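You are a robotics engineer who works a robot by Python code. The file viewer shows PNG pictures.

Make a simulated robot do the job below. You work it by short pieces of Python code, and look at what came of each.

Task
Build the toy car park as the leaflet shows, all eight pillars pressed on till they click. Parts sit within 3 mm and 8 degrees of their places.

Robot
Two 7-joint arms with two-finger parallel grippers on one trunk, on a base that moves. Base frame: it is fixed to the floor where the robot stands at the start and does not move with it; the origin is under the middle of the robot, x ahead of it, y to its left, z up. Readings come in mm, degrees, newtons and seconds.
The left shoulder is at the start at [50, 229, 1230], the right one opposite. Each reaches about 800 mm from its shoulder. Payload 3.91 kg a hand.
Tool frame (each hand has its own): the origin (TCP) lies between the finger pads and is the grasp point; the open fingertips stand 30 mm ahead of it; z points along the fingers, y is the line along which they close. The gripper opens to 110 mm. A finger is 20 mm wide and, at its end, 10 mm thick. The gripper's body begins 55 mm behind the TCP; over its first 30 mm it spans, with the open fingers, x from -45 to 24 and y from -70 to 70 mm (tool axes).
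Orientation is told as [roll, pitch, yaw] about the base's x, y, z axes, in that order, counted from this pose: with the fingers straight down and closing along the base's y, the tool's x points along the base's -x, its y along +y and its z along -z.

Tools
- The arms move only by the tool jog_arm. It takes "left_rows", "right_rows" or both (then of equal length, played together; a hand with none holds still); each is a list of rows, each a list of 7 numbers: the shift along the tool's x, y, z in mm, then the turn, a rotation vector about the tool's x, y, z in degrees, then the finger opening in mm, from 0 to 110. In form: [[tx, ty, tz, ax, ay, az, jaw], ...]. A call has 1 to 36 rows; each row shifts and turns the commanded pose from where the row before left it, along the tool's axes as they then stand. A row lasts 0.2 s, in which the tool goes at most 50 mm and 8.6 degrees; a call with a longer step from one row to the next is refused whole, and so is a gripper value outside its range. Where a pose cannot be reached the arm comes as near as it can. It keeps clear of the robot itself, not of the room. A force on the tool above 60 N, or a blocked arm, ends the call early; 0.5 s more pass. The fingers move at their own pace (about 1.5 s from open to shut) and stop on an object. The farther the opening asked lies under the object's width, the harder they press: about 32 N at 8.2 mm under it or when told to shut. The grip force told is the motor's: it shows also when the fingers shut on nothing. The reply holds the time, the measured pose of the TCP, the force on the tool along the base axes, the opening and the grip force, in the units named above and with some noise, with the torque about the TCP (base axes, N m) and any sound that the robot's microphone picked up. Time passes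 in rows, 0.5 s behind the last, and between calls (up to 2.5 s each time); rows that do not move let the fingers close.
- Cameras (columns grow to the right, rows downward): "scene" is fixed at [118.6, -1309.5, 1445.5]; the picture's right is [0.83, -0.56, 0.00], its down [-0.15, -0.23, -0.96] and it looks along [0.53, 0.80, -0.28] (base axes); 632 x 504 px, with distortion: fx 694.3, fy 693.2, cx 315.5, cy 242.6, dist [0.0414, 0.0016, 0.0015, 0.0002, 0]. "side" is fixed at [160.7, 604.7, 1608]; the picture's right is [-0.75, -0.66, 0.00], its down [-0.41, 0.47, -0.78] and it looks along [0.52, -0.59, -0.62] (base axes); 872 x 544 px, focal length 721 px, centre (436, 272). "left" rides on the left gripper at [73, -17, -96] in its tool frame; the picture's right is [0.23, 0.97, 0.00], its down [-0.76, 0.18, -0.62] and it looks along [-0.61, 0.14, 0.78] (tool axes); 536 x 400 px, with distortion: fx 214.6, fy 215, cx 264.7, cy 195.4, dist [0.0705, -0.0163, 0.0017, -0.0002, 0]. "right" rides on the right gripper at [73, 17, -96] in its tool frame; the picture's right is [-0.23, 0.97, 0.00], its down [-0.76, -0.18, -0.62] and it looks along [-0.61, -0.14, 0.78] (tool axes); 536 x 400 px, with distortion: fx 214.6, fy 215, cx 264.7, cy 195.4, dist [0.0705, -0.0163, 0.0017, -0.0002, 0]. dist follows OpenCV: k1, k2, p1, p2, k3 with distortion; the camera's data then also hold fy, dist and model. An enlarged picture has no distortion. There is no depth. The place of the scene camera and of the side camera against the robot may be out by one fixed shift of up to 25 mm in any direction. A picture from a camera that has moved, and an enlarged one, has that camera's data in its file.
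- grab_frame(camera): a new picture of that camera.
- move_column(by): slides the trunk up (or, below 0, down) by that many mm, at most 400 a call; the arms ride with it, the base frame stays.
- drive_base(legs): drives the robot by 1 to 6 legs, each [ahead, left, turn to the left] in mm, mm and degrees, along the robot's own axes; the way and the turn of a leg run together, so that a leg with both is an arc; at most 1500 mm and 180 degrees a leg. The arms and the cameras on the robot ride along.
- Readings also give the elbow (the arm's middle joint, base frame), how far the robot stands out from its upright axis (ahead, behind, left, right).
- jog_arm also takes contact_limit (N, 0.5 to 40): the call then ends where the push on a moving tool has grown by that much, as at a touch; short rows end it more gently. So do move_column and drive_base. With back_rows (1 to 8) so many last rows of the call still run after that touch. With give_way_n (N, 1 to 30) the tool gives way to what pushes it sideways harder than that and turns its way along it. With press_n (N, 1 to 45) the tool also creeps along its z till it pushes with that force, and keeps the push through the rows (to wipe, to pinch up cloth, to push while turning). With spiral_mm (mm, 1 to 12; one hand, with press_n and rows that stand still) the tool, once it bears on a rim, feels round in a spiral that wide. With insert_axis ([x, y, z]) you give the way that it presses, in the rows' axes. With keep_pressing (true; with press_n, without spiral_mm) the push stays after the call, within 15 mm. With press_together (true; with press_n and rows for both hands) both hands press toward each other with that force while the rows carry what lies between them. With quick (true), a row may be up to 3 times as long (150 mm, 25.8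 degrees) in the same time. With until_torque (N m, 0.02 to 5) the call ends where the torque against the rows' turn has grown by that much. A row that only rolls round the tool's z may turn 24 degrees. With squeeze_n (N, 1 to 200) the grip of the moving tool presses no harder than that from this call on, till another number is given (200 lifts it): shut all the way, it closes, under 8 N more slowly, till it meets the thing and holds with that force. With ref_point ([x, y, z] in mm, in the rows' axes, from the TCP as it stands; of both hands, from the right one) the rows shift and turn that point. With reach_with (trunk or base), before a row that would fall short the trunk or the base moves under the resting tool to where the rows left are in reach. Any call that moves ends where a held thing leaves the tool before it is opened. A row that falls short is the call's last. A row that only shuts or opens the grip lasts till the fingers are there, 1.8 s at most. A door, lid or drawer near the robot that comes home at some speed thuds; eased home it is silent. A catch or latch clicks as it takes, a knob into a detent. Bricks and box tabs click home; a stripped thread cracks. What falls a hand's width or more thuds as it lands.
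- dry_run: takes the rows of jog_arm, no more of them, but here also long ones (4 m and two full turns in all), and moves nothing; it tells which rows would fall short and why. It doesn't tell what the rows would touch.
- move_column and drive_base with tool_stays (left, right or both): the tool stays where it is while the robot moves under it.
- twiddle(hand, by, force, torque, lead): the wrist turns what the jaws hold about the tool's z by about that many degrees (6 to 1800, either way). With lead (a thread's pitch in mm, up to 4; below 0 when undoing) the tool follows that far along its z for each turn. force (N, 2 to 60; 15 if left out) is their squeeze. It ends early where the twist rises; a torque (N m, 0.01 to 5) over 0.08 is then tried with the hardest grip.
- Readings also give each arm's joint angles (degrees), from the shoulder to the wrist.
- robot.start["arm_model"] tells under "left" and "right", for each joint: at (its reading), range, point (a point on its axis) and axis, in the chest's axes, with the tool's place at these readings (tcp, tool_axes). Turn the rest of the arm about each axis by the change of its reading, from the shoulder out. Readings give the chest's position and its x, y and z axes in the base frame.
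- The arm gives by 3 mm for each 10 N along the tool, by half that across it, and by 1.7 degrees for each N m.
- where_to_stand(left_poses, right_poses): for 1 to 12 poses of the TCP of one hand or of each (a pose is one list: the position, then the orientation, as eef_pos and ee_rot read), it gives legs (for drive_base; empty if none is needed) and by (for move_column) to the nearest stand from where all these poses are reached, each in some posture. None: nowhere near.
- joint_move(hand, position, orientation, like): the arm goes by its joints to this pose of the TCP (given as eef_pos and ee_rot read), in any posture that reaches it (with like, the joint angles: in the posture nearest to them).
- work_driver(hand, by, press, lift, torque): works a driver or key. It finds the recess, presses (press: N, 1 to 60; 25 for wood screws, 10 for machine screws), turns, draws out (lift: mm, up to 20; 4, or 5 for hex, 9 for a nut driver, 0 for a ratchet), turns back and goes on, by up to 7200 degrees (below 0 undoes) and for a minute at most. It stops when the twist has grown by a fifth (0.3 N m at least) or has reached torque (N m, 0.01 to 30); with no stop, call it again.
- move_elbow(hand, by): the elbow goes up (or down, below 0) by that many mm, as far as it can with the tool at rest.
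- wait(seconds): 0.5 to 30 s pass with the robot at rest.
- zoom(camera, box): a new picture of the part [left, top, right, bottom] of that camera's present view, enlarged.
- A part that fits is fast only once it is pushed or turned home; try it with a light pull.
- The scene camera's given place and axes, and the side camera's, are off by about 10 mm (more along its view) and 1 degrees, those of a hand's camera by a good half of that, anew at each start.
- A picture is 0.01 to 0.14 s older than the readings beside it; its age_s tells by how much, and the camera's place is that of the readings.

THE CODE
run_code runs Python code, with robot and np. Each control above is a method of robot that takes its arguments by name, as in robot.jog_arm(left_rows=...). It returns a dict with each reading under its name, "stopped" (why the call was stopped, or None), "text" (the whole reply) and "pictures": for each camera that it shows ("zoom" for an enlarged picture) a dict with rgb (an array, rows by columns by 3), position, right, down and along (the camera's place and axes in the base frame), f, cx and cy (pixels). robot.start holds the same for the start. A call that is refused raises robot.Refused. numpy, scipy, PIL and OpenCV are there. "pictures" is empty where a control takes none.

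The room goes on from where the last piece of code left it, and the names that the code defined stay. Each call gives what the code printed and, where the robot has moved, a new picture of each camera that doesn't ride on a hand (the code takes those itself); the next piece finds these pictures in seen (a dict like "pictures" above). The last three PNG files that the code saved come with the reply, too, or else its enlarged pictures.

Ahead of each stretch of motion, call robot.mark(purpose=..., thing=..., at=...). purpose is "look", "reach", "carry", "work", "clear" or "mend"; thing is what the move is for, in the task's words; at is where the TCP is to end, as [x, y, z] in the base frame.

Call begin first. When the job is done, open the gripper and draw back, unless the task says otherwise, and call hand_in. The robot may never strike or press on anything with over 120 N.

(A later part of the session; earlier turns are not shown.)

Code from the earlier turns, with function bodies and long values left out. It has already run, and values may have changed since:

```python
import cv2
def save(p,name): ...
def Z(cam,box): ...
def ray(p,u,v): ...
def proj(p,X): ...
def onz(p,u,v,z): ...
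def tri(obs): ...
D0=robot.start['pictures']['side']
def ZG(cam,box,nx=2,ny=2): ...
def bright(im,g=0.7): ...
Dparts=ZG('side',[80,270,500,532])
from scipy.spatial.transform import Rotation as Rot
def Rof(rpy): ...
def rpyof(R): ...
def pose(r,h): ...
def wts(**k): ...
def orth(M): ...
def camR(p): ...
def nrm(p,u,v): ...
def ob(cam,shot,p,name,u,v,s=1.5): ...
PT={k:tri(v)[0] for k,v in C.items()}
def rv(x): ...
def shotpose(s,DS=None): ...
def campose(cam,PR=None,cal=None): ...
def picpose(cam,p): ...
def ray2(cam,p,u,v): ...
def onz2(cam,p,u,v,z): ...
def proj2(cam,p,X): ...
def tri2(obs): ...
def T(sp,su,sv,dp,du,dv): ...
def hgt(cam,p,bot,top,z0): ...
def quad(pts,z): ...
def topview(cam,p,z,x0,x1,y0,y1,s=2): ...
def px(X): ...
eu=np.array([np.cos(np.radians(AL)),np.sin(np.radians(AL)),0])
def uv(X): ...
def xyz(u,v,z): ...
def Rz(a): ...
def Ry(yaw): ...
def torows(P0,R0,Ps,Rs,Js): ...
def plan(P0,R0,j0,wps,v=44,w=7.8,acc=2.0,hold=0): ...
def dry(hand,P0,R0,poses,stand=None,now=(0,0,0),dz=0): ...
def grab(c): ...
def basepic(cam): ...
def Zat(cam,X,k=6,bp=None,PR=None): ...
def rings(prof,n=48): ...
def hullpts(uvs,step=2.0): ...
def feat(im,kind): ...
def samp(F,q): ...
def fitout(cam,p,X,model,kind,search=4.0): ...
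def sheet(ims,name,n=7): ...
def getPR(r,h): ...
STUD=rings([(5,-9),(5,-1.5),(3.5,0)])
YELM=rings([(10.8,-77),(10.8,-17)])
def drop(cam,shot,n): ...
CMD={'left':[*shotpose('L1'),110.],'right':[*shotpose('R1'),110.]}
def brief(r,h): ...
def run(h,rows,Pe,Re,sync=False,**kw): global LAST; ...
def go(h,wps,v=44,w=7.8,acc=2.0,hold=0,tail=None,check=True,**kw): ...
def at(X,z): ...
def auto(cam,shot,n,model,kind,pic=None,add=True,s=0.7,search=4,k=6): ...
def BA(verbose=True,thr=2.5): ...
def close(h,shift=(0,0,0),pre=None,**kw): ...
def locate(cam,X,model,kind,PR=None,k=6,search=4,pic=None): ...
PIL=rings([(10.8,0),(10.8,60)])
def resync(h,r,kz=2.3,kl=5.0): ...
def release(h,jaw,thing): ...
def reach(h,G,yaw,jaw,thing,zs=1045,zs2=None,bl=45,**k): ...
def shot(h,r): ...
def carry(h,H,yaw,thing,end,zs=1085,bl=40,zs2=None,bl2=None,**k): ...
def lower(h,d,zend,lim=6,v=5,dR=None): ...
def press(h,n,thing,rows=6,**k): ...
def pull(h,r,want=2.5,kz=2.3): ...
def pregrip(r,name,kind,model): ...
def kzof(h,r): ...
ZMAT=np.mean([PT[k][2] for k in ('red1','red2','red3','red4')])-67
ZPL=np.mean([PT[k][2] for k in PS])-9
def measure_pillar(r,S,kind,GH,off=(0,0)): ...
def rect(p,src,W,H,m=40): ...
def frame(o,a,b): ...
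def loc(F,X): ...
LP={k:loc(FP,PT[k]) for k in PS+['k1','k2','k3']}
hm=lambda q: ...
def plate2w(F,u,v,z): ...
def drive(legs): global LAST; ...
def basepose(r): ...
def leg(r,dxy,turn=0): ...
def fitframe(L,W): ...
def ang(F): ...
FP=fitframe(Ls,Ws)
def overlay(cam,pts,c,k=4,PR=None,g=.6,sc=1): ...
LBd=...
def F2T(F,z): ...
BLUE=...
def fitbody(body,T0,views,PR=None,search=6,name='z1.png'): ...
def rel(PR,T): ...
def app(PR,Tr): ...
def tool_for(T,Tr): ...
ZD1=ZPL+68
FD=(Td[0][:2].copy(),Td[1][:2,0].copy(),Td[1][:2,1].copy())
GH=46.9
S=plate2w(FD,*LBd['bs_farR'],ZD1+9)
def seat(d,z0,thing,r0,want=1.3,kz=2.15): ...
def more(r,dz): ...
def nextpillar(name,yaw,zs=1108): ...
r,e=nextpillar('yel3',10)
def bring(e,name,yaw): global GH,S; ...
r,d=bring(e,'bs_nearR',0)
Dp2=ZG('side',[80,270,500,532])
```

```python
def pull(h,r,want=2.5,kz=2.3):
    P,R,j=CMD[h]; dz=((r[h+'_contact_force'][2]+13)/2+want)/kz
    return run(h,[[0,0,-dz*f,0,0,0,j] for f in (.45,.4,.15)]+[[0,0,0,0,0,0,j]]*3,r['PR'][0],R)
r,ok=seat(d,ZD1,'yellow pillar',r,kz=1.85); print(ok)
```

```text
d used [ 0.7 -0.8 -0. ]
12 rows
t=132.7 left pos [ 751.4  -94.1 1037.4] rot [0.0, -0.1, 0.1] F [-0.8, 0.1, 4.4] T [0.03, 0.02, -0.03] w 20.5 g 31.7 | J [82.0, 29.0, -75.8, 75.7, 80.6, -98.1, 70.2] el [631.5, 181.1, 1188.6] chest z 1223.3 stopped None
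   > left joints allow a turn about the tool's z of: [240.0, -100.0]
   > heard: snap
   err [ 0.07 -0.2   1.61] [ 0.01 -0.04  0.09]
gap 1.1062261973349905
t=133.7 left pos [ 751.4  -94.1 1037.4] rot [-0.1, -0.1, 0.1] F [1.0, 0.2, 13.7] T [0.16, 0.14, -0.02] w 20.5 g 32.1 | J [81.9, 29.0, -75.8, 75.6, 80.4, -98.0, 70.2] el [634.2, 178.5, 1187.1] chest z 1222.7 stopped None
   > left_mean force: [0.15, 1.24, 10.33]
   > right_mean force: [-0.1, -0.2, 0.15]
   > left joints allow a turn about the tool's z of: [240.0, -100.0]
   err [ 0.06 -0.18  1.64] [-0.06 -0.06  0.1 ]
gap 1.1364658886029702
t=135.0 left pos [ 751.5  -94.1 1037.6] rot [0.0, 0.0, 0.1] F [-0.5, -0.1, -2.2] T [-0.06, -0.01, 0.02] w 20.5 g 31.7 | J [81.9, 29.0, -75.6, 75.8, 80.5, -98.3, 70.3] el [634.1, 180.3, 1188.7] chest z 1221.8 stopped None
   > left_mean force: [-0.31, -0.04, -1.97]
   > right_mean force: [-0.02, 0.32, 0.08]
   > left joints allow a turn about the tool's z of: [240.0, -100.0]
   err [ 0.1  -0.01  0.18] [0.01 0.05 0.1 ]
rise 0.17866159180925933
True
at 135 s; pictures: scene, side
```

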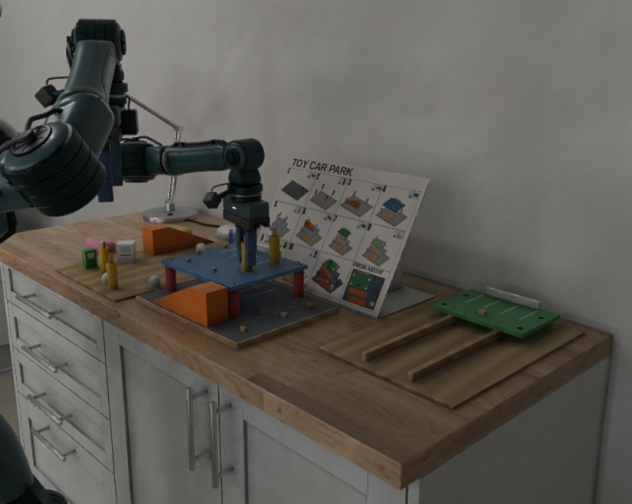

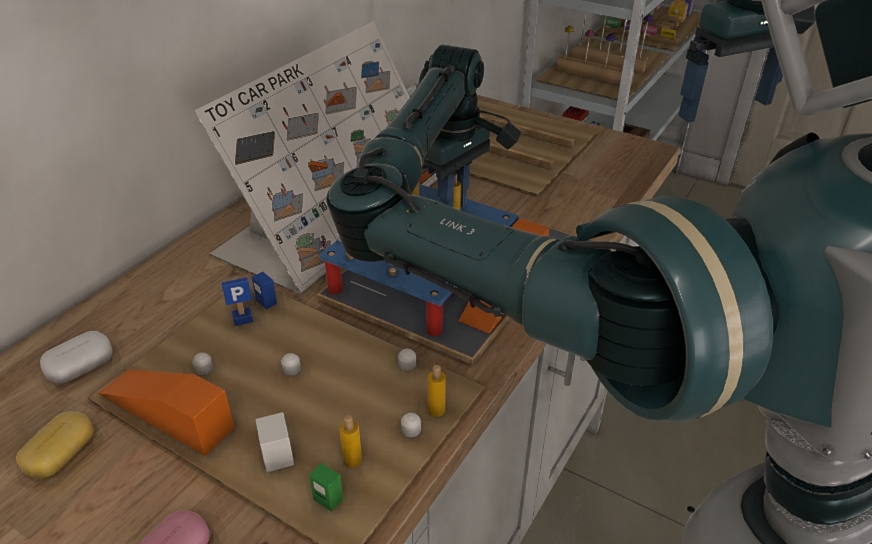

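```python
for n in ('yel1','yel2'): print(n,locate('side',at(PT[n],ZMAT),PIL,'yel')[0]-at(PT[n],ZMAT))
r,e=nextpillar('yel2',-28)
```

```text
yel1 [ 0.1 -0.1  0. ]
yel2 [ 0.  -0.3  0. ]
t=135.8 left pos [ 751.1  -94.  1039.3] rot [0.0, 0.0, 0.1] F [-0.2, 0.4, 0.3] T [0.0, -0.05, 0.0] w 41.9 g 0.1 | J [82.0, 29.0, -75.6, 75.8, 80.5, -98.4, 70.3] el [634.1, 180.3, 1188.7] chest z 1221.8 stopped None
   > left_mean force: [0.12, -0.13, -0.62]
   > right_mean force: [-0.05, 0.17, 0.12]
   > left joints allow a turn about the tool's z of: [240.0, -100.0]
   err [-0.32  0.36  0.61] [-0.01  0.03  0.06]
16 rows
t=139.5 left pos [579.2 286.  962.1] rot [-0.1, 0.1, -27.9] F [0.1, 0.4, -0.3] T [-0.03, -0.01, -0.01] w 41.9 g 0.0 | J [77.7, 109.5, -99.0, 130.6, 79.5, -71.8, 19.5] el [374.8, 481.1, 1249.6] chest z 1234.0 stopped None
   > left joints allow a turn about the tool's z of: [190.0, -150.0]
   err [0.63 0.   0.42] [-0.01  0.15  0.02]
[579.2 285.3 914.9] [578.9 285.7 991.8] (0.03, 0.27) tool [ 0.1 -0.4 46.9]
left L13 yel2 [-0.1  0.2] 0.02 0.31
at 140 s; pictures: scene, side, z1.png
```

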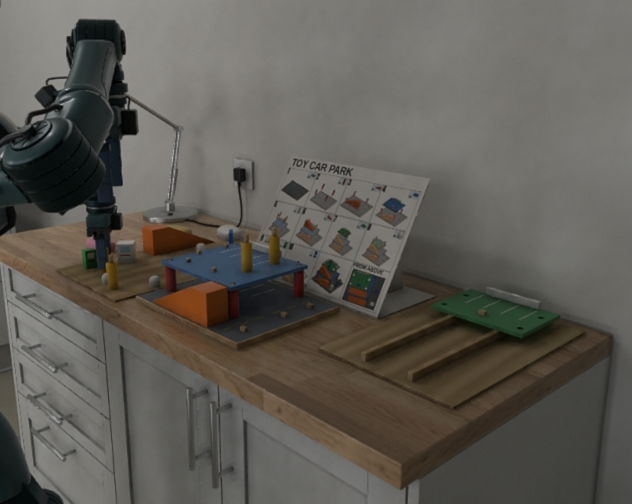

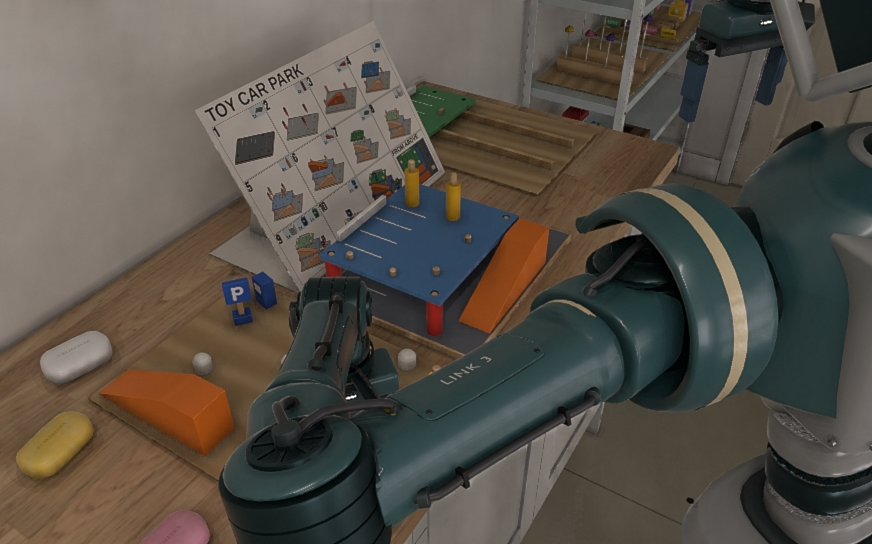

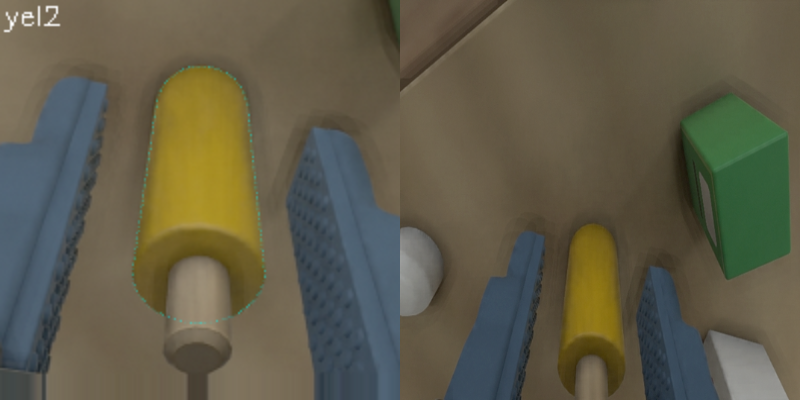

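```python
r,d=bring(e,'bs_farL',-15)
```

```text
t=140.3 left pos [579.1 286.  962.3] rot [-0.1, 0.1, -27.9] F [0.8, -0.3, 0.3] T [-0.02, -0.01, 0.01] w 20.6 g 31.9 | J [77.7, 109.5, -99.0, 130.7, 79.5, -71.9, 19.5] el [374.8, 481.1, 1249.6] chest z 1234.0 stopped None
   > left_mean force: [0.2, 0.2, -0.06]
   > right_mean force: [0.04, 0.03, 0.11]
   > left joints allow a turn about the tool's z of: [190.0, -150.0]
   err [ 0.53 -0.05  0.62] [-0.01  0.15  0.03]
12 rows
t=143.2 left pos [ 793.3   81.9 1084.9] rot [0.1, 0.0, -15.0] F [0.1, 0.0, -0.4] T [-0.01, 0.0, 0.02] w 20.6 g 32.1 | J [84.9, 54.2, -75.5, 84.0, 85.8, -100.0, 39.1] el [603.0, 311.7, 1224.3] chest z 1236.1 stopped None
   > left joints allow a turn about the tool's z of: [210.0, -130.0]
   err [ 0.28 -0.89 -0.45] [ 0.1  -0.06  0.02]
base [ 792.7   83.4 1037.9] (-0.28, 1.23) in tool [ 0.4  0.6 46.9] stud [ 794.1   82.3 1000.3] (0.01, 0.23) map [ 792.7   83.5 1000.3] scene base [ 793.4   85.5 1037.9] (0.04, 0.43)
d [ 1.2 -0.7 -0. ]
at 143 s; pictures: scene, side, z1.png
```

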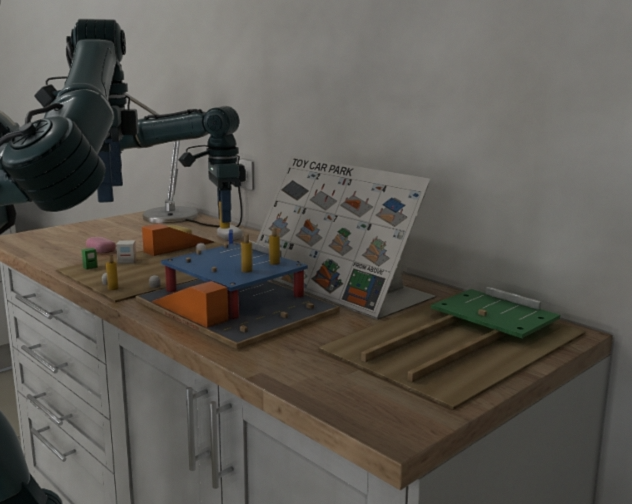

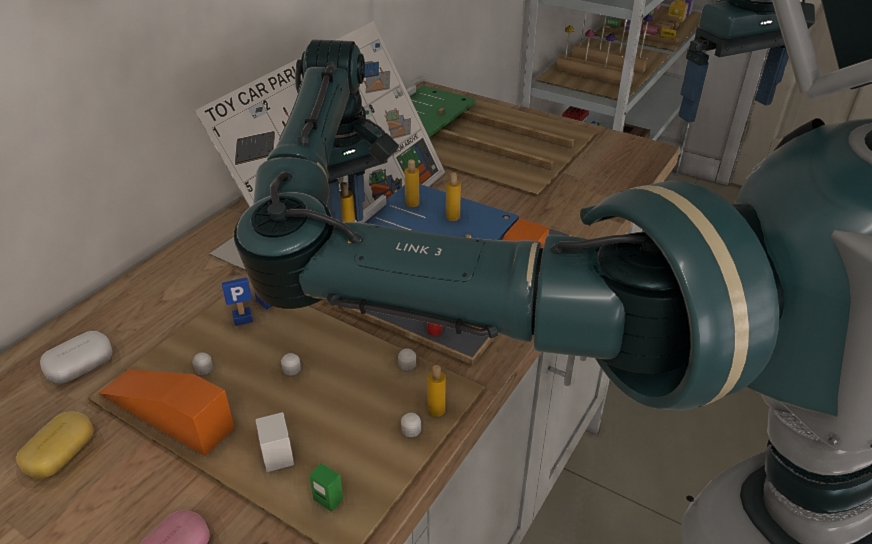

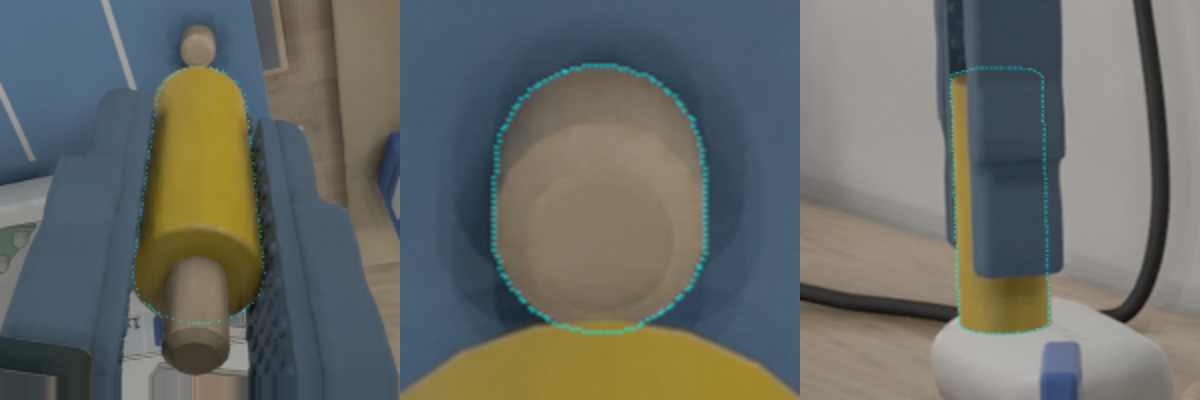

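```python
r,ok=seat(np.array([0.7,-0.4,0]),ZD1,'yellow pillar',r,kz=1.88); print(ok)
```

```text
d used [ 0.9 -0.9  0. ]
12 rows
t=145.7 left pos [ 792.6   82.2 1038.8] rot [0.2, 0.0, -15.0] F [0.0, -0.2, 3.1] T [-0.05, -0.01, 0.01] w 20.6 g 32.0 | J [81.6, 54.6, -78.9, 84.2, 84.6, -93.8, 39.0] el [601.1, 312.7, 1213.4] chest z 1235.8 stopped None
   > left joints allow a turn about the tool's z of: [210.0, -130.0]
   err [ 0.2  -0.84  0.17] [ 0.15 -0.09 -0.04]
gap -0.32515763960236654
t=146.7 left pos [ 793.9   82.8 1038.4] rot [0.0, 0.0, -15.0] F [0.5, 0.7, 13.7] T [0.04, 0.21, -0.04] w 20.6 g 32.0 | J [81.3, 54.5, -78.8, 83.8, 84.6, -93.6, 38.7] el [601.1, 312.7, 1213.4] chest z 1235.6 stopped None
   > left_mean force: [1.22, 0.49, 8.96]
   > right_mean force: [-0.13, -0.38, -0.19]
   > left joints allow a turn about the tool's z of: [210.0, -130.0]
   > heard: snap
   err [ 0.78 -0.53  0.25] [ 0.04 -0.08 -0.02]
gap -0.25489913840920053
t=148.0 left pos [ 793.9   82.8 1038.5] rot [0.1, 0.0, -15.0] F [0.3, 0.4, 0.8] T [-0.02, 0.03, -0.02] w 20.6 g 31.9 | J [81.4, 54.6, -78.7, 84.1, 84.5, -93.8, 38.9] el [601.1, 312.7, 1213.4] chest z 1235.3 stopped None
   > left_mean force: [-0.29, -0.08, 0.02]
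   > right_mean force: [-0.13, -0.08, -0.08]
   > left joints allow a turn about the tool's z of: [210.0, -130.0]
   err [ 0.02 -0.01  0.07] [ 0.12 -0.07 -0.03]
rise 0.07267338379301691
False
at 148 s; pictures: scene, side
```

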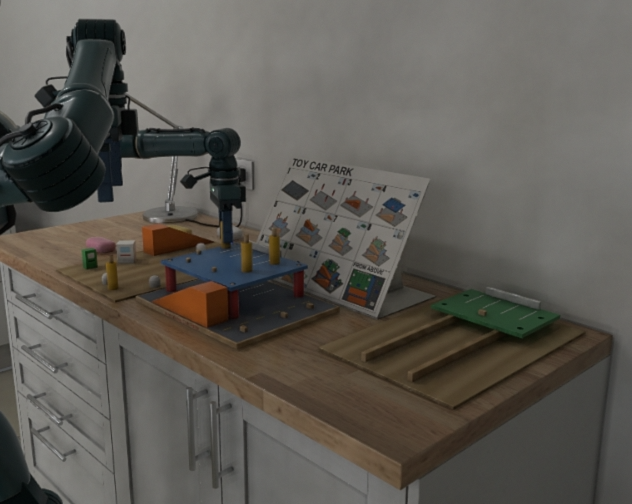

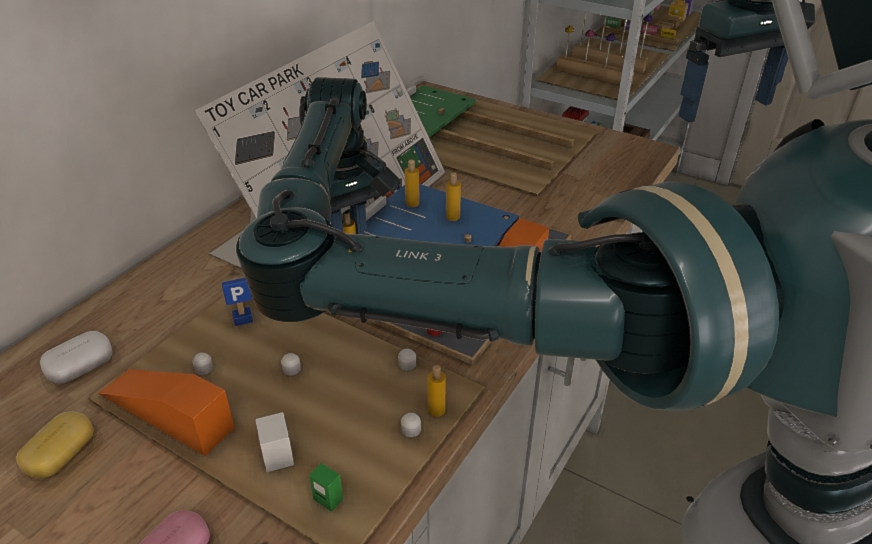

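```python
r=more(r,1.0)
assert r['left_mean force'][2]<-0.8
print(locate('side',at(PT['yel1'],ZMAT),PIL,'yel')[0]-at(PT['yel1'],ZMAT))
r,e=nextpillar('yel1',-50)
```

```text
t=148.9 left pos [ 793.6   82.2 1038.7] rot [0.3, 0.0, -15.1] F [-0.1, -0.4, -0.7] T [0.09, -0.02, -0.01] w 20.6 g 32.3 | J [81.5, 54.5, -78.7, 84.1, 84.5, -94.1, 39.0] el [600.5, 311.8, 1211.0] chest z 1235.3 stopped None
   > left_mean force: [-0.23, -0.35, -1.67]
   > right_mean force: [-0.11, 0.07, 0.15]
   > left joints allow a turn about the tool's z of: [210.0, -130.0]
   err [-0.68  0.12  0.49] [ 0.28 -0.05 -0.07]
rise 0.5593276051658904
[ 0.1 -0.1  0. ]
t=149.7 left pos [ 793.7   82.1 1039. ] rot [0.3, 0.0, -15.1] F [0.3, -0.1, -0.3] T [0.01, 0.01, 0.0] w 41.7 g 0.0 | J [81.6, 54.5, -78.7, 84.0, 84.5, -94.1, 38.9] el [602.2, 313.3, 1214.3] chest z 1235.3 stopped None
   > left_mean force: [0.01, 0.21, -0.95]
   > right_mean force: [0.01, 0.05, -0.09]
   > left joints allow a turn about the tool's z of: [210.0, -130.0]
   err [ 0.07 -0.18 -0.29] [ 0.27 -0.06 -0.07]
13 rows
t=152.7 left pos [555.  162.3 961.1] rot [0.1, -0.1, -50.0] F [0.0, -0.3, -0.2] T [-0.01, 0.02, 0.01] w 41.7 g 0.0 | J [63.5, 88.4, -83.1, 140.3, 74.1, -78.2, 28.6] el [477.8, 443.1, 1218.0] chest z 1230.1 stopped None
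   > left joints allow a turn about the tool's z of: [200.0, -140.0]
   err [-1.04  0.09 -0.16] [ 0.01 -0.14  0.02]
[556.7 163.6 914.9] [556.8 162.4 991.9] (-0.1, 0.46) tool [ 0.4  1.4 46.3]
left L14 yel1 [ 0.6 -0.5] -0.05 0.48
at 153 s; pictures: scene, side, z1.png
```

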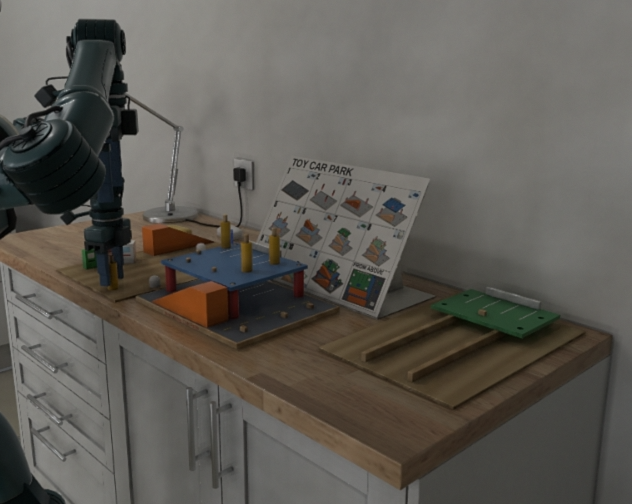

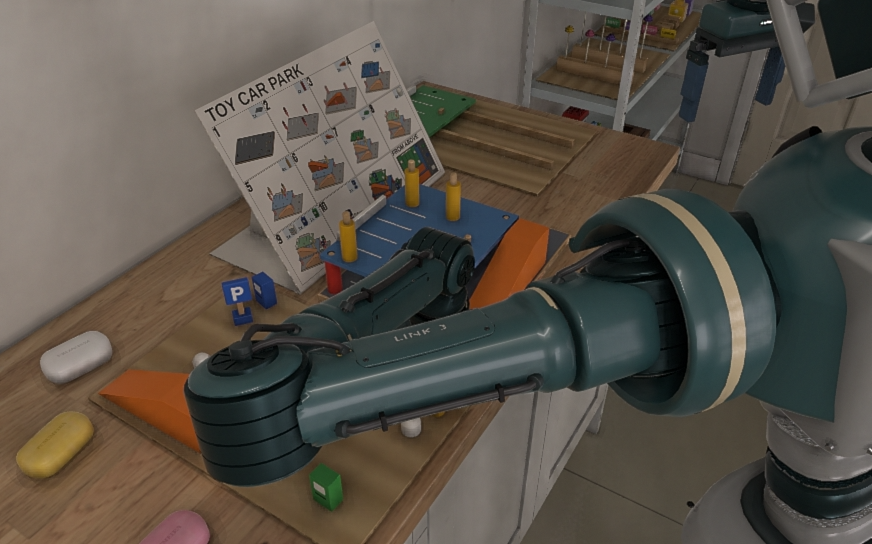

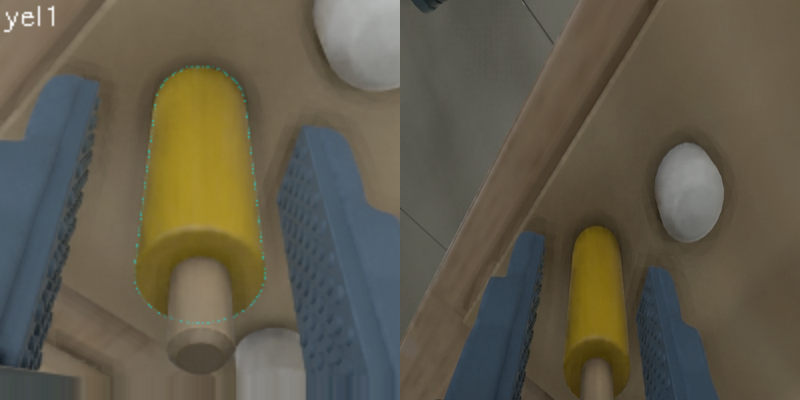

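```python
r,d=bring(e,'bs_nearL',-25)
```

```text
t=153.5 left pos [556.2 162.3 960.7] rot [0.1, -0.1, -50.0] F [-0.3, 0.1, 1.1] T [0.04, -0.02, -0.02] w 20.6 g 32.0 | J [63.5, 88.7, -83.1, 140.2, 74.2, -78.0, 28.1] el [475.9, 447.2, 1219.8] chest z 1230.1 stopped None
   > left joints allow a turn about the tool's z of: [200.0, -140.0]
   err [-1.13 -1.78 -0.24] [-0.03 -0.18 -0.05]
10 rows
t=155.9 left pos [ 720.4   70.7 1086.9] rot [-0.1, -0.1, -25.1] F [-0.1, -0.1, -1.1] T [-0.02, -0.01, -0.06] w 20.6 g 31.7 | J [85.5, 59.7, -75.8, 102.7, 90.0, -100.5, 42.7] el [590.2, 333.7, 1220.5] chest z 1230.5 stopped None
   > left joints allow a turn about the tool's z of: [210.0, -130.0]
   err [0.58 0.57 1.34] [-0.1  -0.12 -0.04]
base [ 721.1   70.4 1039.7] (-0.56, 0.96) in tool [-0.3  0.4 46.3] stud [ 722.    68.1 1000.3] (-0.01, 0.2) map [ 719.9   69.7 1000.3] scene base [ 720.5   70.  1039.7] (0.01, 0.36)
d [ 1.2 -2.2 -0. ]
at 156 s; pictures: scene, side, z1.png
```

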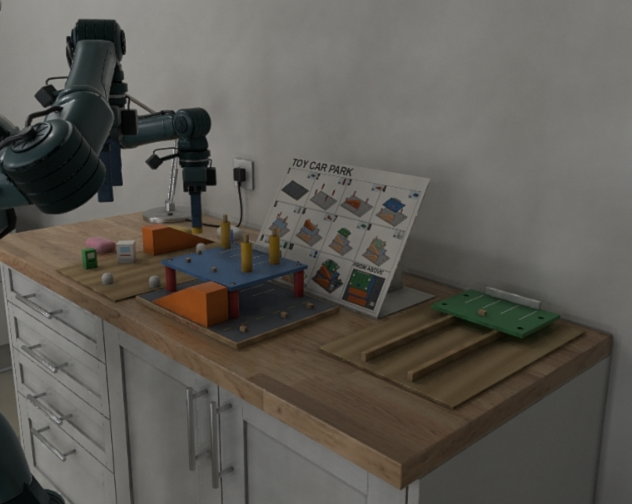

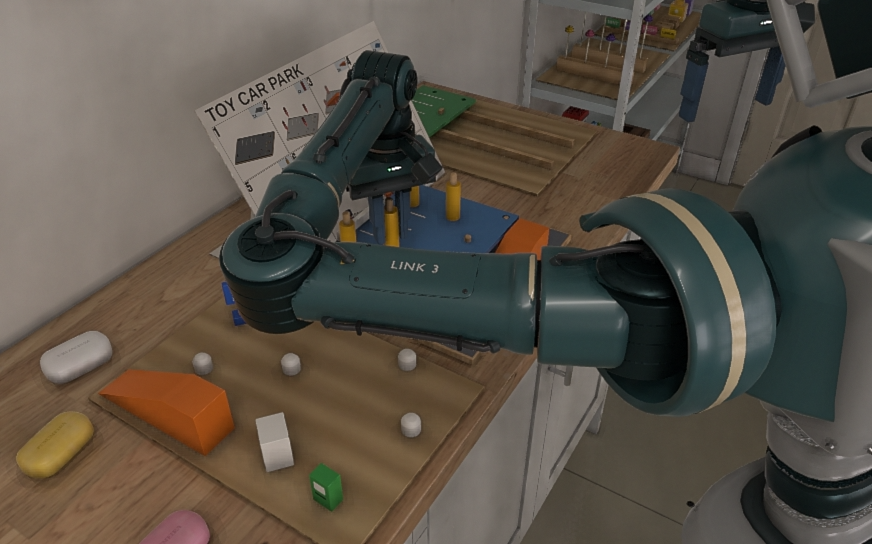

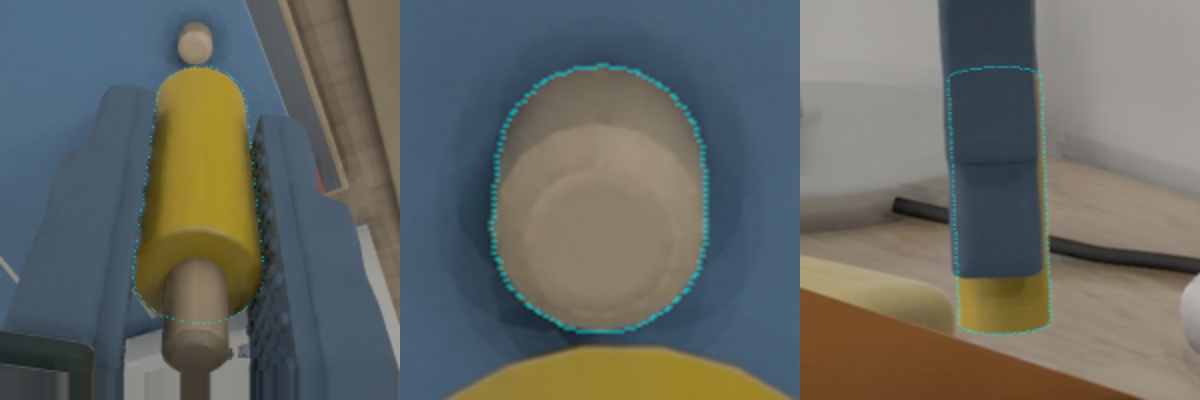

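```python
ims=[]
for n in ['bs_nearL','bs_r1','bs_r2']:
    X0=plate2w(FD,*LBd[n],ZD1+9); o=[]
    for cam in ('scene','left'):
        X,im,(p,c),q=locate(cam,X0,STUD,'wood',r['PR'] if cam=='left' else None); ims.append(im); o.append((cam,p,*c)); print(n,cam,X-X0,q,c-proj2(cam,p,X0)[0])
    X,e_=tri2(o); print('  tri',X-X0,e_)
for n in ['p_nearL','p_nearR','p_farR']:
    X0=plate2w(FP,*LP[n],ZPL); X,im,(p,c),q=locate('scene',X0,PIL,'red'); print(n,c-proj2('scene',p,X0)[0]); ims.append(im)
sheet(ims,'z1.png',9)
save(bright(Z('scene',[150,215,320,350])['rgb']),'z2.png')
```

```text
bs_nearL scene [ 1.  -0.7  0. ] (-0.2, 0.28) [3.4 0.1]
bs_nearL left [ 2.1 -1.6  0. ] (-0.01, 0.21) [-7.9 16.6]
  tri [ 1.3 -1.4  0.4] [0.6, 0.6]
bs_r1 scene [ 1.1 -0.4  0. ] (-0.17, 0.26) [ 3.3 -0.2]
bs_r1 left [ 1.8 -1.7  0. ] (-0.03, 0.17) [-7.  19.2]
  tri [ 1.2 -1.4  0.4] [0.6, 0.6]
bs_r2 scene [ 0.9 -0.6  0. ] (-0.16, 0.19) [3.3 0. ]
bs_r2 left [ 1.7 -2.3  0. ] (-0.04, 0.21) [-5.9 15. ]
  tri [ 1.1 -1.5  0.5] [0.6, 0.6]
p_nearL [0.4 0.4]
p_nearR [2.3 1.8]
p_farR [-0.2  0.5]
at 156 s; pictures: z1.png, z2.png
```

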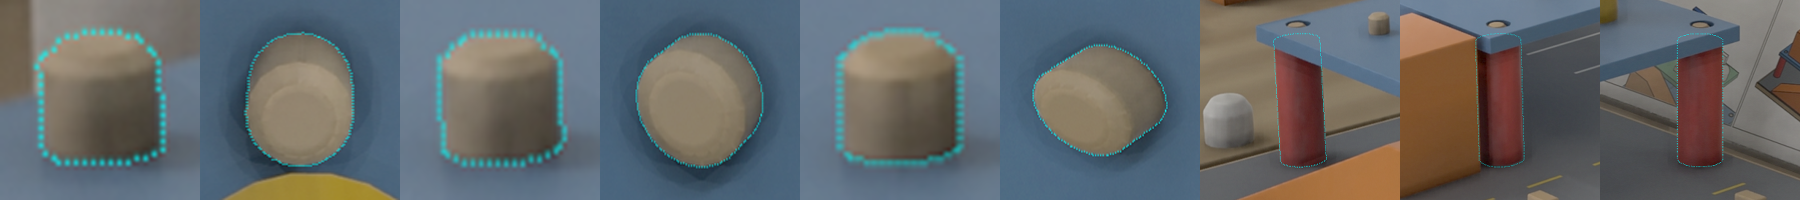

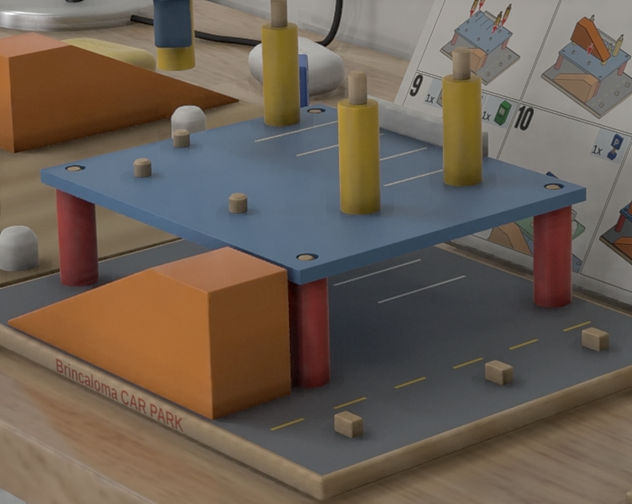

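```python
r,ok=seat(np.array([0.45,-2.0,0]),ZD1,'yellow pillar',r,kz=1.85); print(ok)
```

```text
d used [ 0.8 -1.7  0. ]
12 rows
t=158.7 left pos [ 721.3   68.4 1040. ] rot [-0.1, -0.1, -25.1] F [-0.3, 0.4, 2.8] T [0.04, 0.01, 0.02] w 20.6 g 31.6 | J [80.2, 59.8, -77.5, 103.0, 86.0, -94.9, 42.5] el [590.0, 336.8, 1205.3] chest z 1230.5 stopped None
   > left joints allow a turn about the tool's z of: [210.0, -130.0]
   err [0.33 0.57 2.08] [-0.12 -0.06 -0.01]
gap 1.5787712806954914
t=159.6 left pos [ 719.9   69.3 1038.1] rot [0.0, -0.2, -25.1] F [0.4, 4.0, 13.0] T [0.14, 0.1, -0.02] w 20.6 g 32.2 | J [79.9, 59.8, -77.5, 103.0, 85.8, -94.7, 42.5] el [589.5, 338.7, 1202.8] chest z 1229.8 stopped None
   > left_mean force: [0.44, 2.92, 9.38]
   > right_mean force: [0.07, -0.23, 0.26]
   > left joints allow a turn about the tool's z of: [210.0, -130.0]
   > heard: snap
   err [-0.26  0.78  0.87] [-0.06 -0.17 -0.04]
gap 0.3710708196374526
t=160.9 left pos [ 719.7   68.3 1038.8] rot [0.1, 0.1, -25.0] F [0.0, 0.2, -2.6] T [0.11, 0.01, -0.02] w 20.6 g 32.2 | J [80.1, 59.8, -77.3, 103.1, 86.0, -95.2, 42.6] el [589.5, 338.7, 1202.8] chest z 1229.7 stopped None
   > left_mean force: [0.78, 0.91, -2.08]
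   > right_mean force: [0.1, 0.23, 0.11]
   > left joints allow a turn about the tool's z of: [210.0, -130.0]
   err [-0.48 -0.41  1.01] [ 0.16 -0.01 -0.02]
rise 1.012225520177708
True
at 161 s; pictures: scene, side
```

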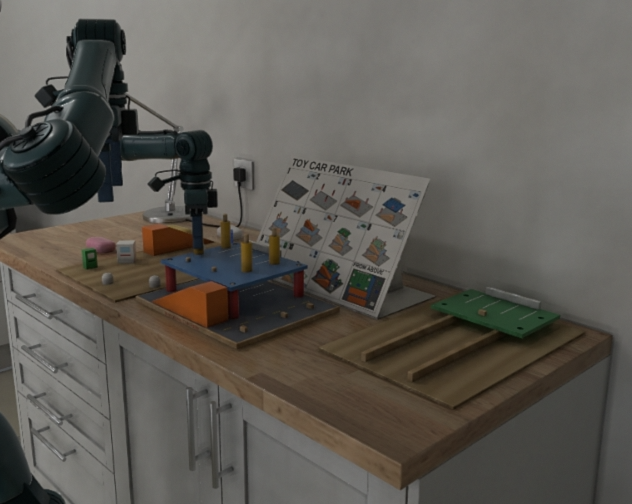

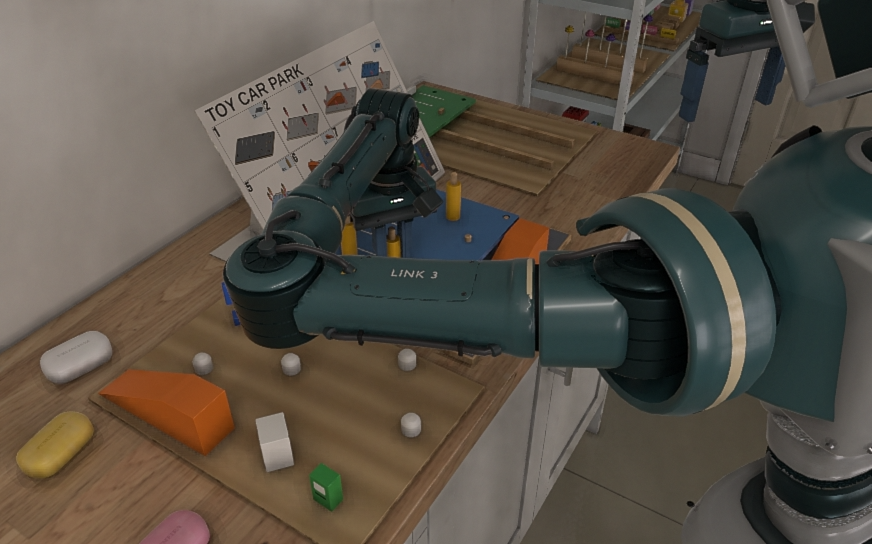

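```python
P,R,j=CMD['left']; robot.mark(purpose='clear',thing='yellow pillar',at=P.tolist())
r=run('left',[[0,0,1.8,0,0,0,0],[0,0,0,0,0,0,42]],P-[0,0,1.8],R); CMD['left'][0]=r['PR'][0]
eB=(PT['rB_2']-PT['rB_1'])[:2]; aB=np.degrees(np.arctan2(eB[1],eB[0]))-90
tip=np.mean([onz2('side',Dparts,76,512,ZMAT+.7),onz2('side',Dparts,203,414,ZMAT+.7)],0); hi=(PT['rB_1']+PT['rB_2'])/2
aB2=np.degrees(np.arctan2(*(tip-hi)[1::-1])); print(aB,aB2,hi)
G=at(hi+66*Rz(aB2)[:,0],ZMAT+49); P,R,j=CMD['left']
robot.mark(purpose='reach',thing='ramp',at=G.tolist())
r=go('left',[(at(P,1130),R,42,28),(at(G,1085),Ry(aB2),72,55),(G,None,None)])
P,R=r['PR']; ims=[];Cn=[]
for n in ('rB_1','rB_2'):
    p=Zat('left',PT[n],PR=(P,R)); q=proj2('left',p,PT[n])[0]; v=bright(p['rgb']).copy(); cv2.circle(v,tuple(int(a) for a in q),2,(0,255,0),-1); ims.append(v); Cn.append(p); print(q)
save(np.hstack(ims),'z1.png')
print('map in tool',R.T@(PT['rB_1']-P),R.T@(PT['rB_2']-P))
```

```text
t=161.6 left pos [ 719.6   68.1 1038.3] rot [0.2, 0.1, -25.1] F [0.0, -1.2, -0.1] T [-0.01, 0.02, 0.02] w 41.7 g 0.1 | J [79.9, 59.6, -77.4, 103.1, 85.8, -95.1, 42.7] el [586.2, 335.3, 1202.8] chest z 1229.7 stopped None
   > left joints allow a turn about the tool's z of: [210.0, -130.0]
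   err [ 0.09 -0.03  0.28] [ 0.2  -0.05 -0.08]
10.557622446326349 10.538063246232912 [718.1 372.5 982.7]
14 rows
t=165.0 left pos [783.4 383.6 964. ] rot [0.3, 0.1, 10.5] F [0.5, -0.2, -0.2] T [-0.03, -0.01, -0.05] w 71.8 g 0.0 | J [64.8, 84.9, -76.4, 74.1, 91.0, -78.4, 24.4] el [493.4, 434.9, 1217.6] chest z 1229.7 stopped None
   > left joints allow a turn about the tool's z of: [190.0, -140.0]
   err [ 0.19 -1.05 -0.17] [ 0.21  0.15 -0.03]
[269.7 101.8]
[270.8 196.4]
map in tool [ 66.  -23.2 -18.9] [ 66.   25.5 -18.7]
at 165 s; pictures: scene, side, z1.png
```

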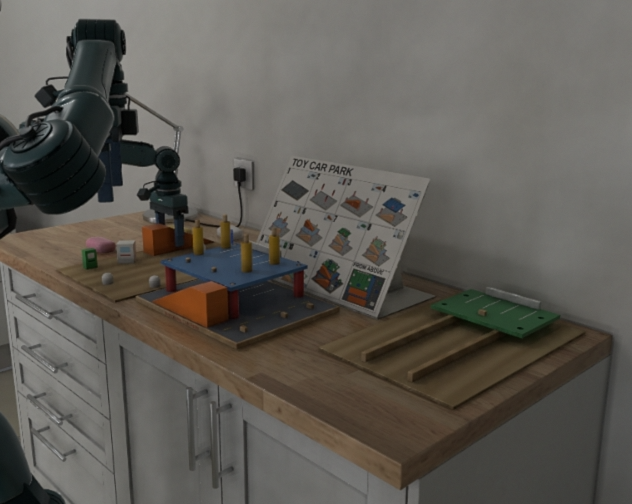

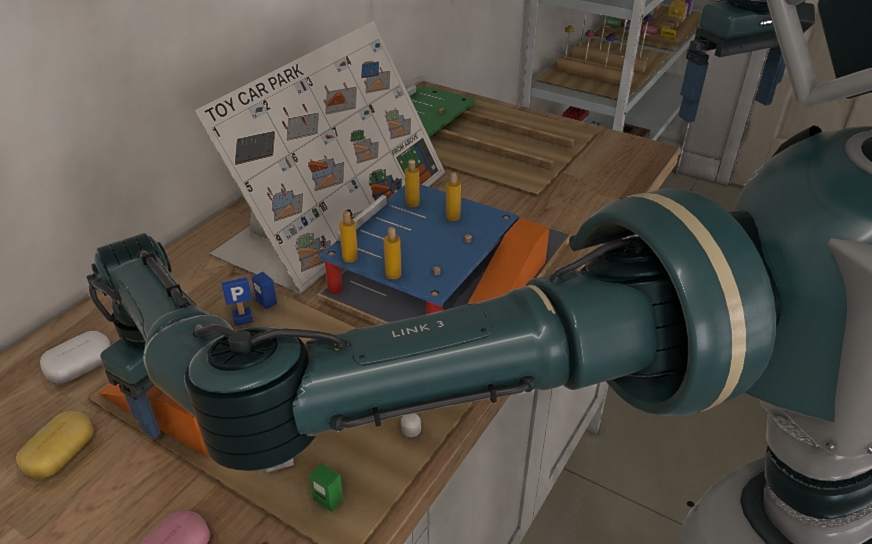

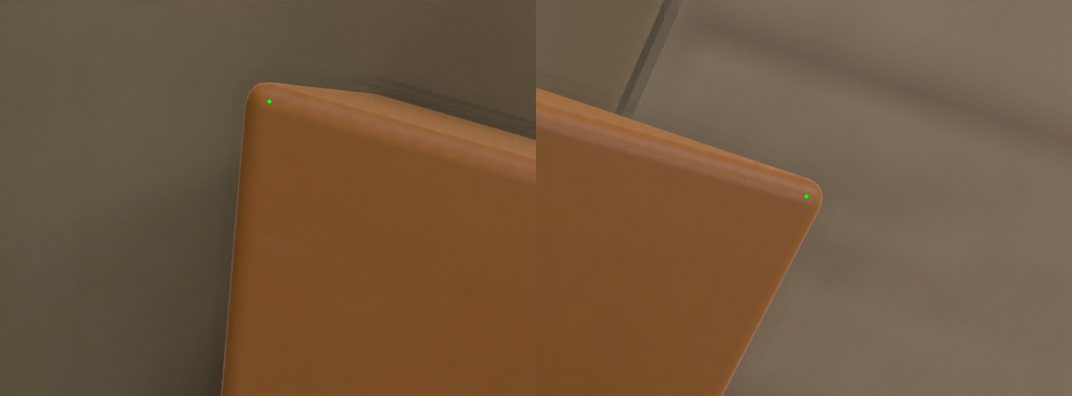

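```python
cs=[R.T@(onz2('left',p,*q,ZMAT+68)-P) for p,q in zip(Cn,[(246,82),(293,187)])]; print(cs)
XH=(cs[0][0]+cs[1][0])/2; yoff=(cs[0][1]+cs[1][1])/2; GR=P[2]-ZMAT; print(XH,yoff,GR)
for n in ('bs_farL','bs_nearL','bs_farR','bs_nearR'): BLUE['y'+n[2:]]=(np.array([*LBd[n],0.]),PIL,'yel')
YN=['y_farL','y_nearL','y_farR','y_nearR']
Td=fitbody(BLUE,F2T(FD,ZD1),{'scene':['bs_r1','bs_r2','y_nearR','y_farR','y_nearL'],'side':['bs_r1','bs_r2']+YN},name='z2.png',search=4)
print(Td[0],Rot.from_matrix(Td[1]).as_euler('xyz',degrees=True))
FD=(Td[0][:2].copy(),Td[1][:2,0].copy(),Td[1][:2,1].copy())
r=close('left',(0,yoff,0),60)
T2=plate2w(FD,-67,94-XH,ZD1+GR); YT=ang(FD)-90
robot.mark(purpose='carry',thing='ramp',at=T2.tolist())
P,R,j=CMD['left']
r=go('left',[(at(P,1030),R,0,0),(at(P,1128)-30*eu,None,0,70),(at(T2,1128),Ry(YT),0,30),(at(T2,T2[2]+14),None,0)],v=40)
P,R=r['PR']; print(P-T2,rpyof(R))
RAMP=np.array([[XH-x,y,GR-z] for x,z in [(0,0),(0,68),(50,68),(190,0.5),(190,0)] for y in (-25,25)],float)
goal=at(T2,P[2])+RAMP@Ry(YT).T
p,v=overlay('scene',goal,P+R@[-30,0,25],k=5,sc=2); save(v,'z1.png'); print(proj2('scene',p,goal)*2+.5)
```

```text
[array([ 66.4, -24.3, -19.1]), array([ 66.6,  26.1, -18.9])]
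66.5466942049477 0.9369525290651151 48.83016884017661
shift [ 0.36 -1.4   0.11] turn [-0.    0.03 -0.01] sd [0.06 0.07 0.06 0.05 0.06 0.04] hand slack [0. 0. 0.] res [0.04 0.04 0.1  0.01 0.08 0.03 0.03 0.06 0.07 0.1  0.03]
[756.  -28.7 991.5] [ 0.   0.  10.7]
t=166.4 left pos [781.  383.5 962.9] rot [0.2, 0.1, 10.5] F [-1.0, 0.7, -0.1] T [-0.01, 0.16, -0.05] w 50.0 g 31.9 | J [64.7, 85.1, -76.4, 74.3, 91.1, -78.3, 24.4] el [493.4, 434.9, 1217.6] chest z 1229.7 stopped None
   > left joints allow a turn about the tool's z of: [190.0, -140.0]
   err [-0.4  -1.31 -1.35] [ 0.12  0.06 -0.04]
18 rows
t=170.4 left pos [ 686.3  -14.5 1052.4] rot [-0.2, 0.1, -79.1] F [0.2, 0.3, -2.5] T [0.01, 0.0, -0.01] w 50.0 g 31.9 | J [86.1, 47.7, -82.1, 103.3, 88.8, -95.4, 1.3] el [616.6, 274.5, 1217.4] chest z 1228.1 stopped None
   > left joints allow a turn about the tool's z of: [170.0, -170.0]
   err [ 1.39 -0.2  -2.05] [-0.01  0.16  0.2 ]
[ 1.4 -0.2 12. ] [ -0.2   0.  -79.1]
[[ 259.1  542.6]
 [ 457.   496.1]
 [ 242.1  229.6]
 [ 442.8  189.7]
 [ 379.5  273.6]
 [ 581.7  231.7]
 [ 813.   747.6]
 [1016.   691.6]
 [ 813.1  750.1]
 [1016.1  694. ]]
at 170 s; pictures: scene, side, z2.png, z1.png
```

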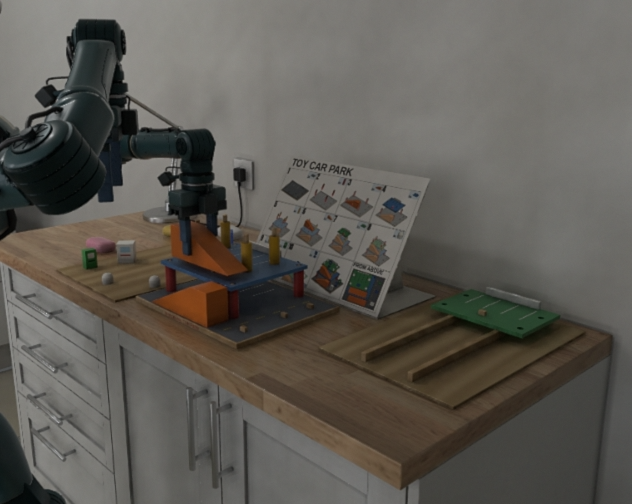

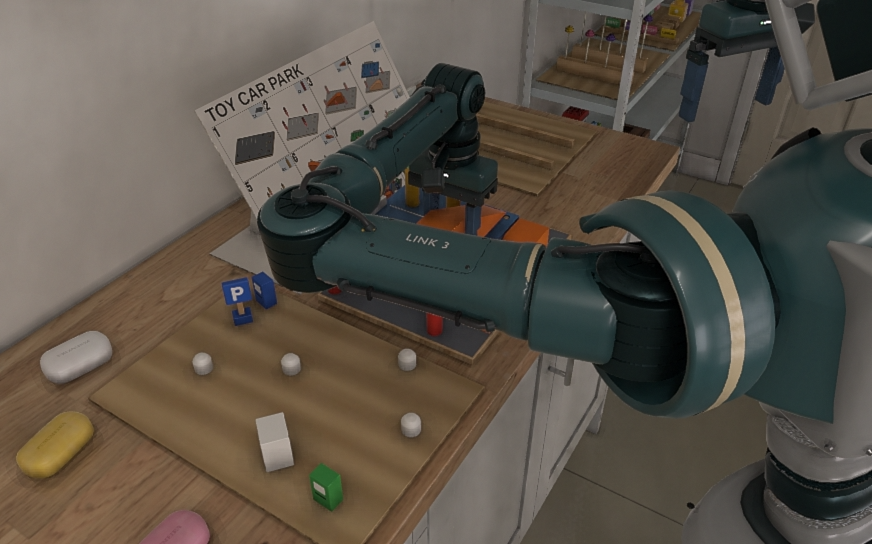

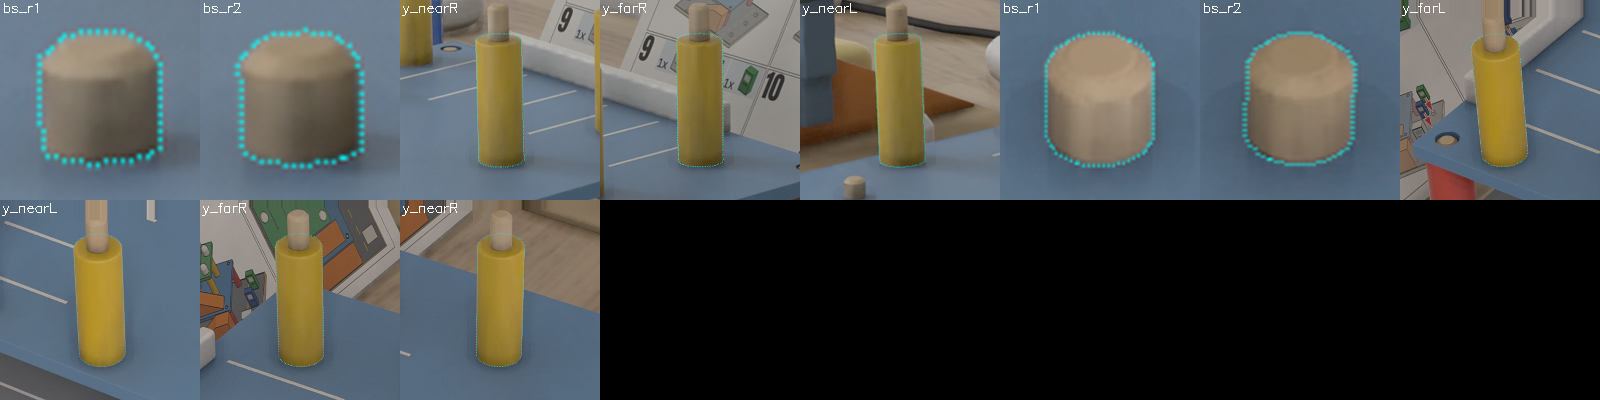

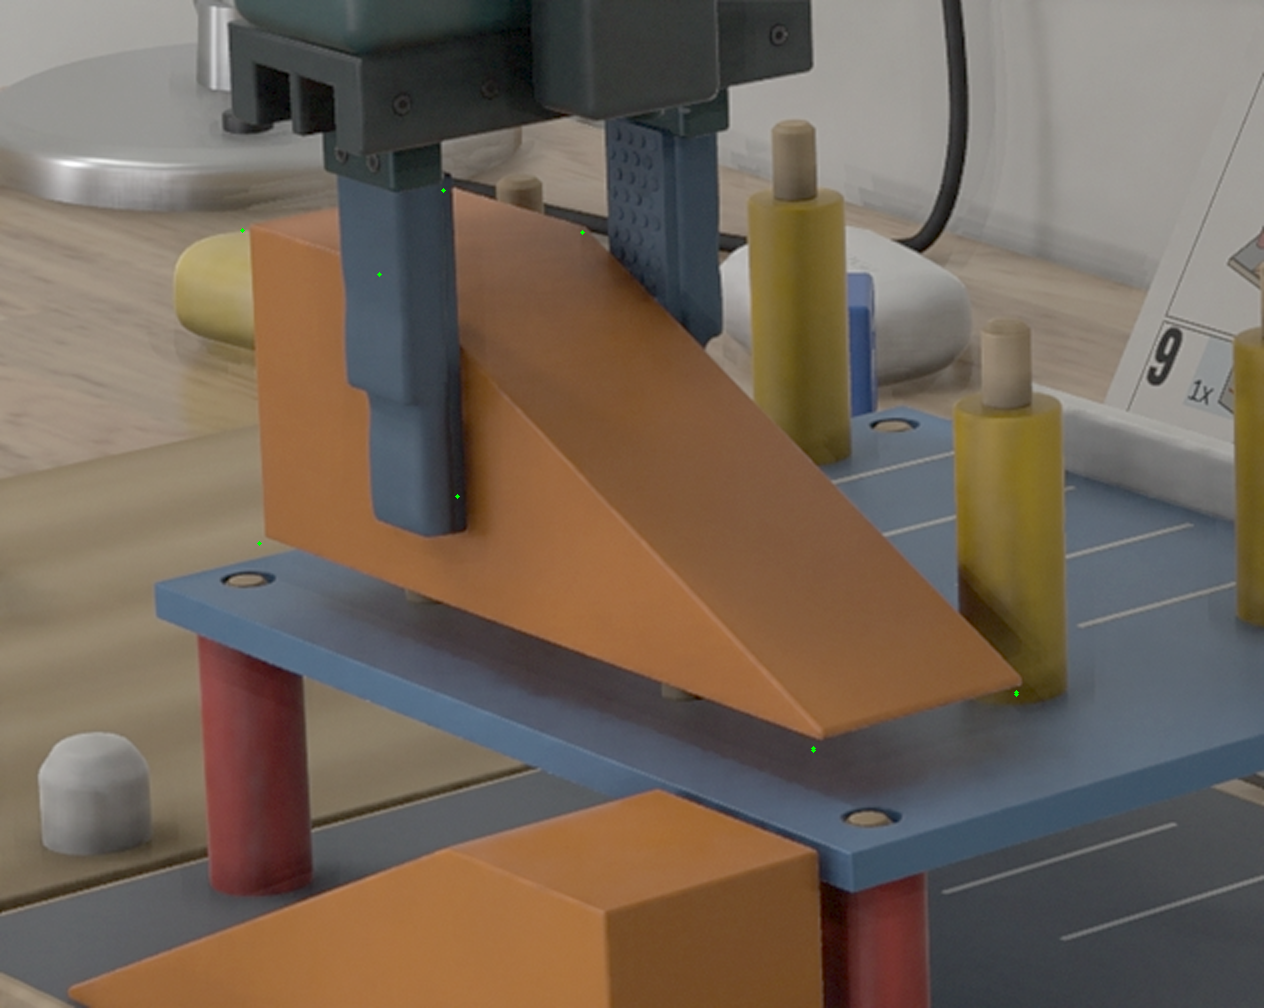

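```python
ims=[];Cn=[]
for i in (2,3):
    X=P+R@RAMP[i]; p=Zat('left',X,PR=(P,R)); q=proj2('left',p,X)[0]; v=bright(p['rgb']).copy(); cv2.circle(v,tuple(int(a) for a in q),2,(0,255,0),-1); ims.append(v); Cn.append(p); print(q)
ims.append(bright(grab('left')['rgb']))
save(np.hstack(ims),'z1.png')
X0=plate2w(FD,*LBd['bs_nearL'],ZD1); print(locate('left',X0,PIL,'yel',(P,R),k=2.5)[::3],X0)
```

```text
[270.5  73.3]
[270.8 196.1]
Traceback (most recent call last):
  File "code74", line 6, in <module>
    save(np.hstack(ims),'z1.png')
         ~~~~~~~~~^^^^^
ValueError: all the input array dimensions except for the concatenation axis must match exactly, but along dimension 0, the array at index 0 has size 396 and the array at index 2 has size 400
at 170 s; pictures: 659_zoom.png, 661_zoom.png
```

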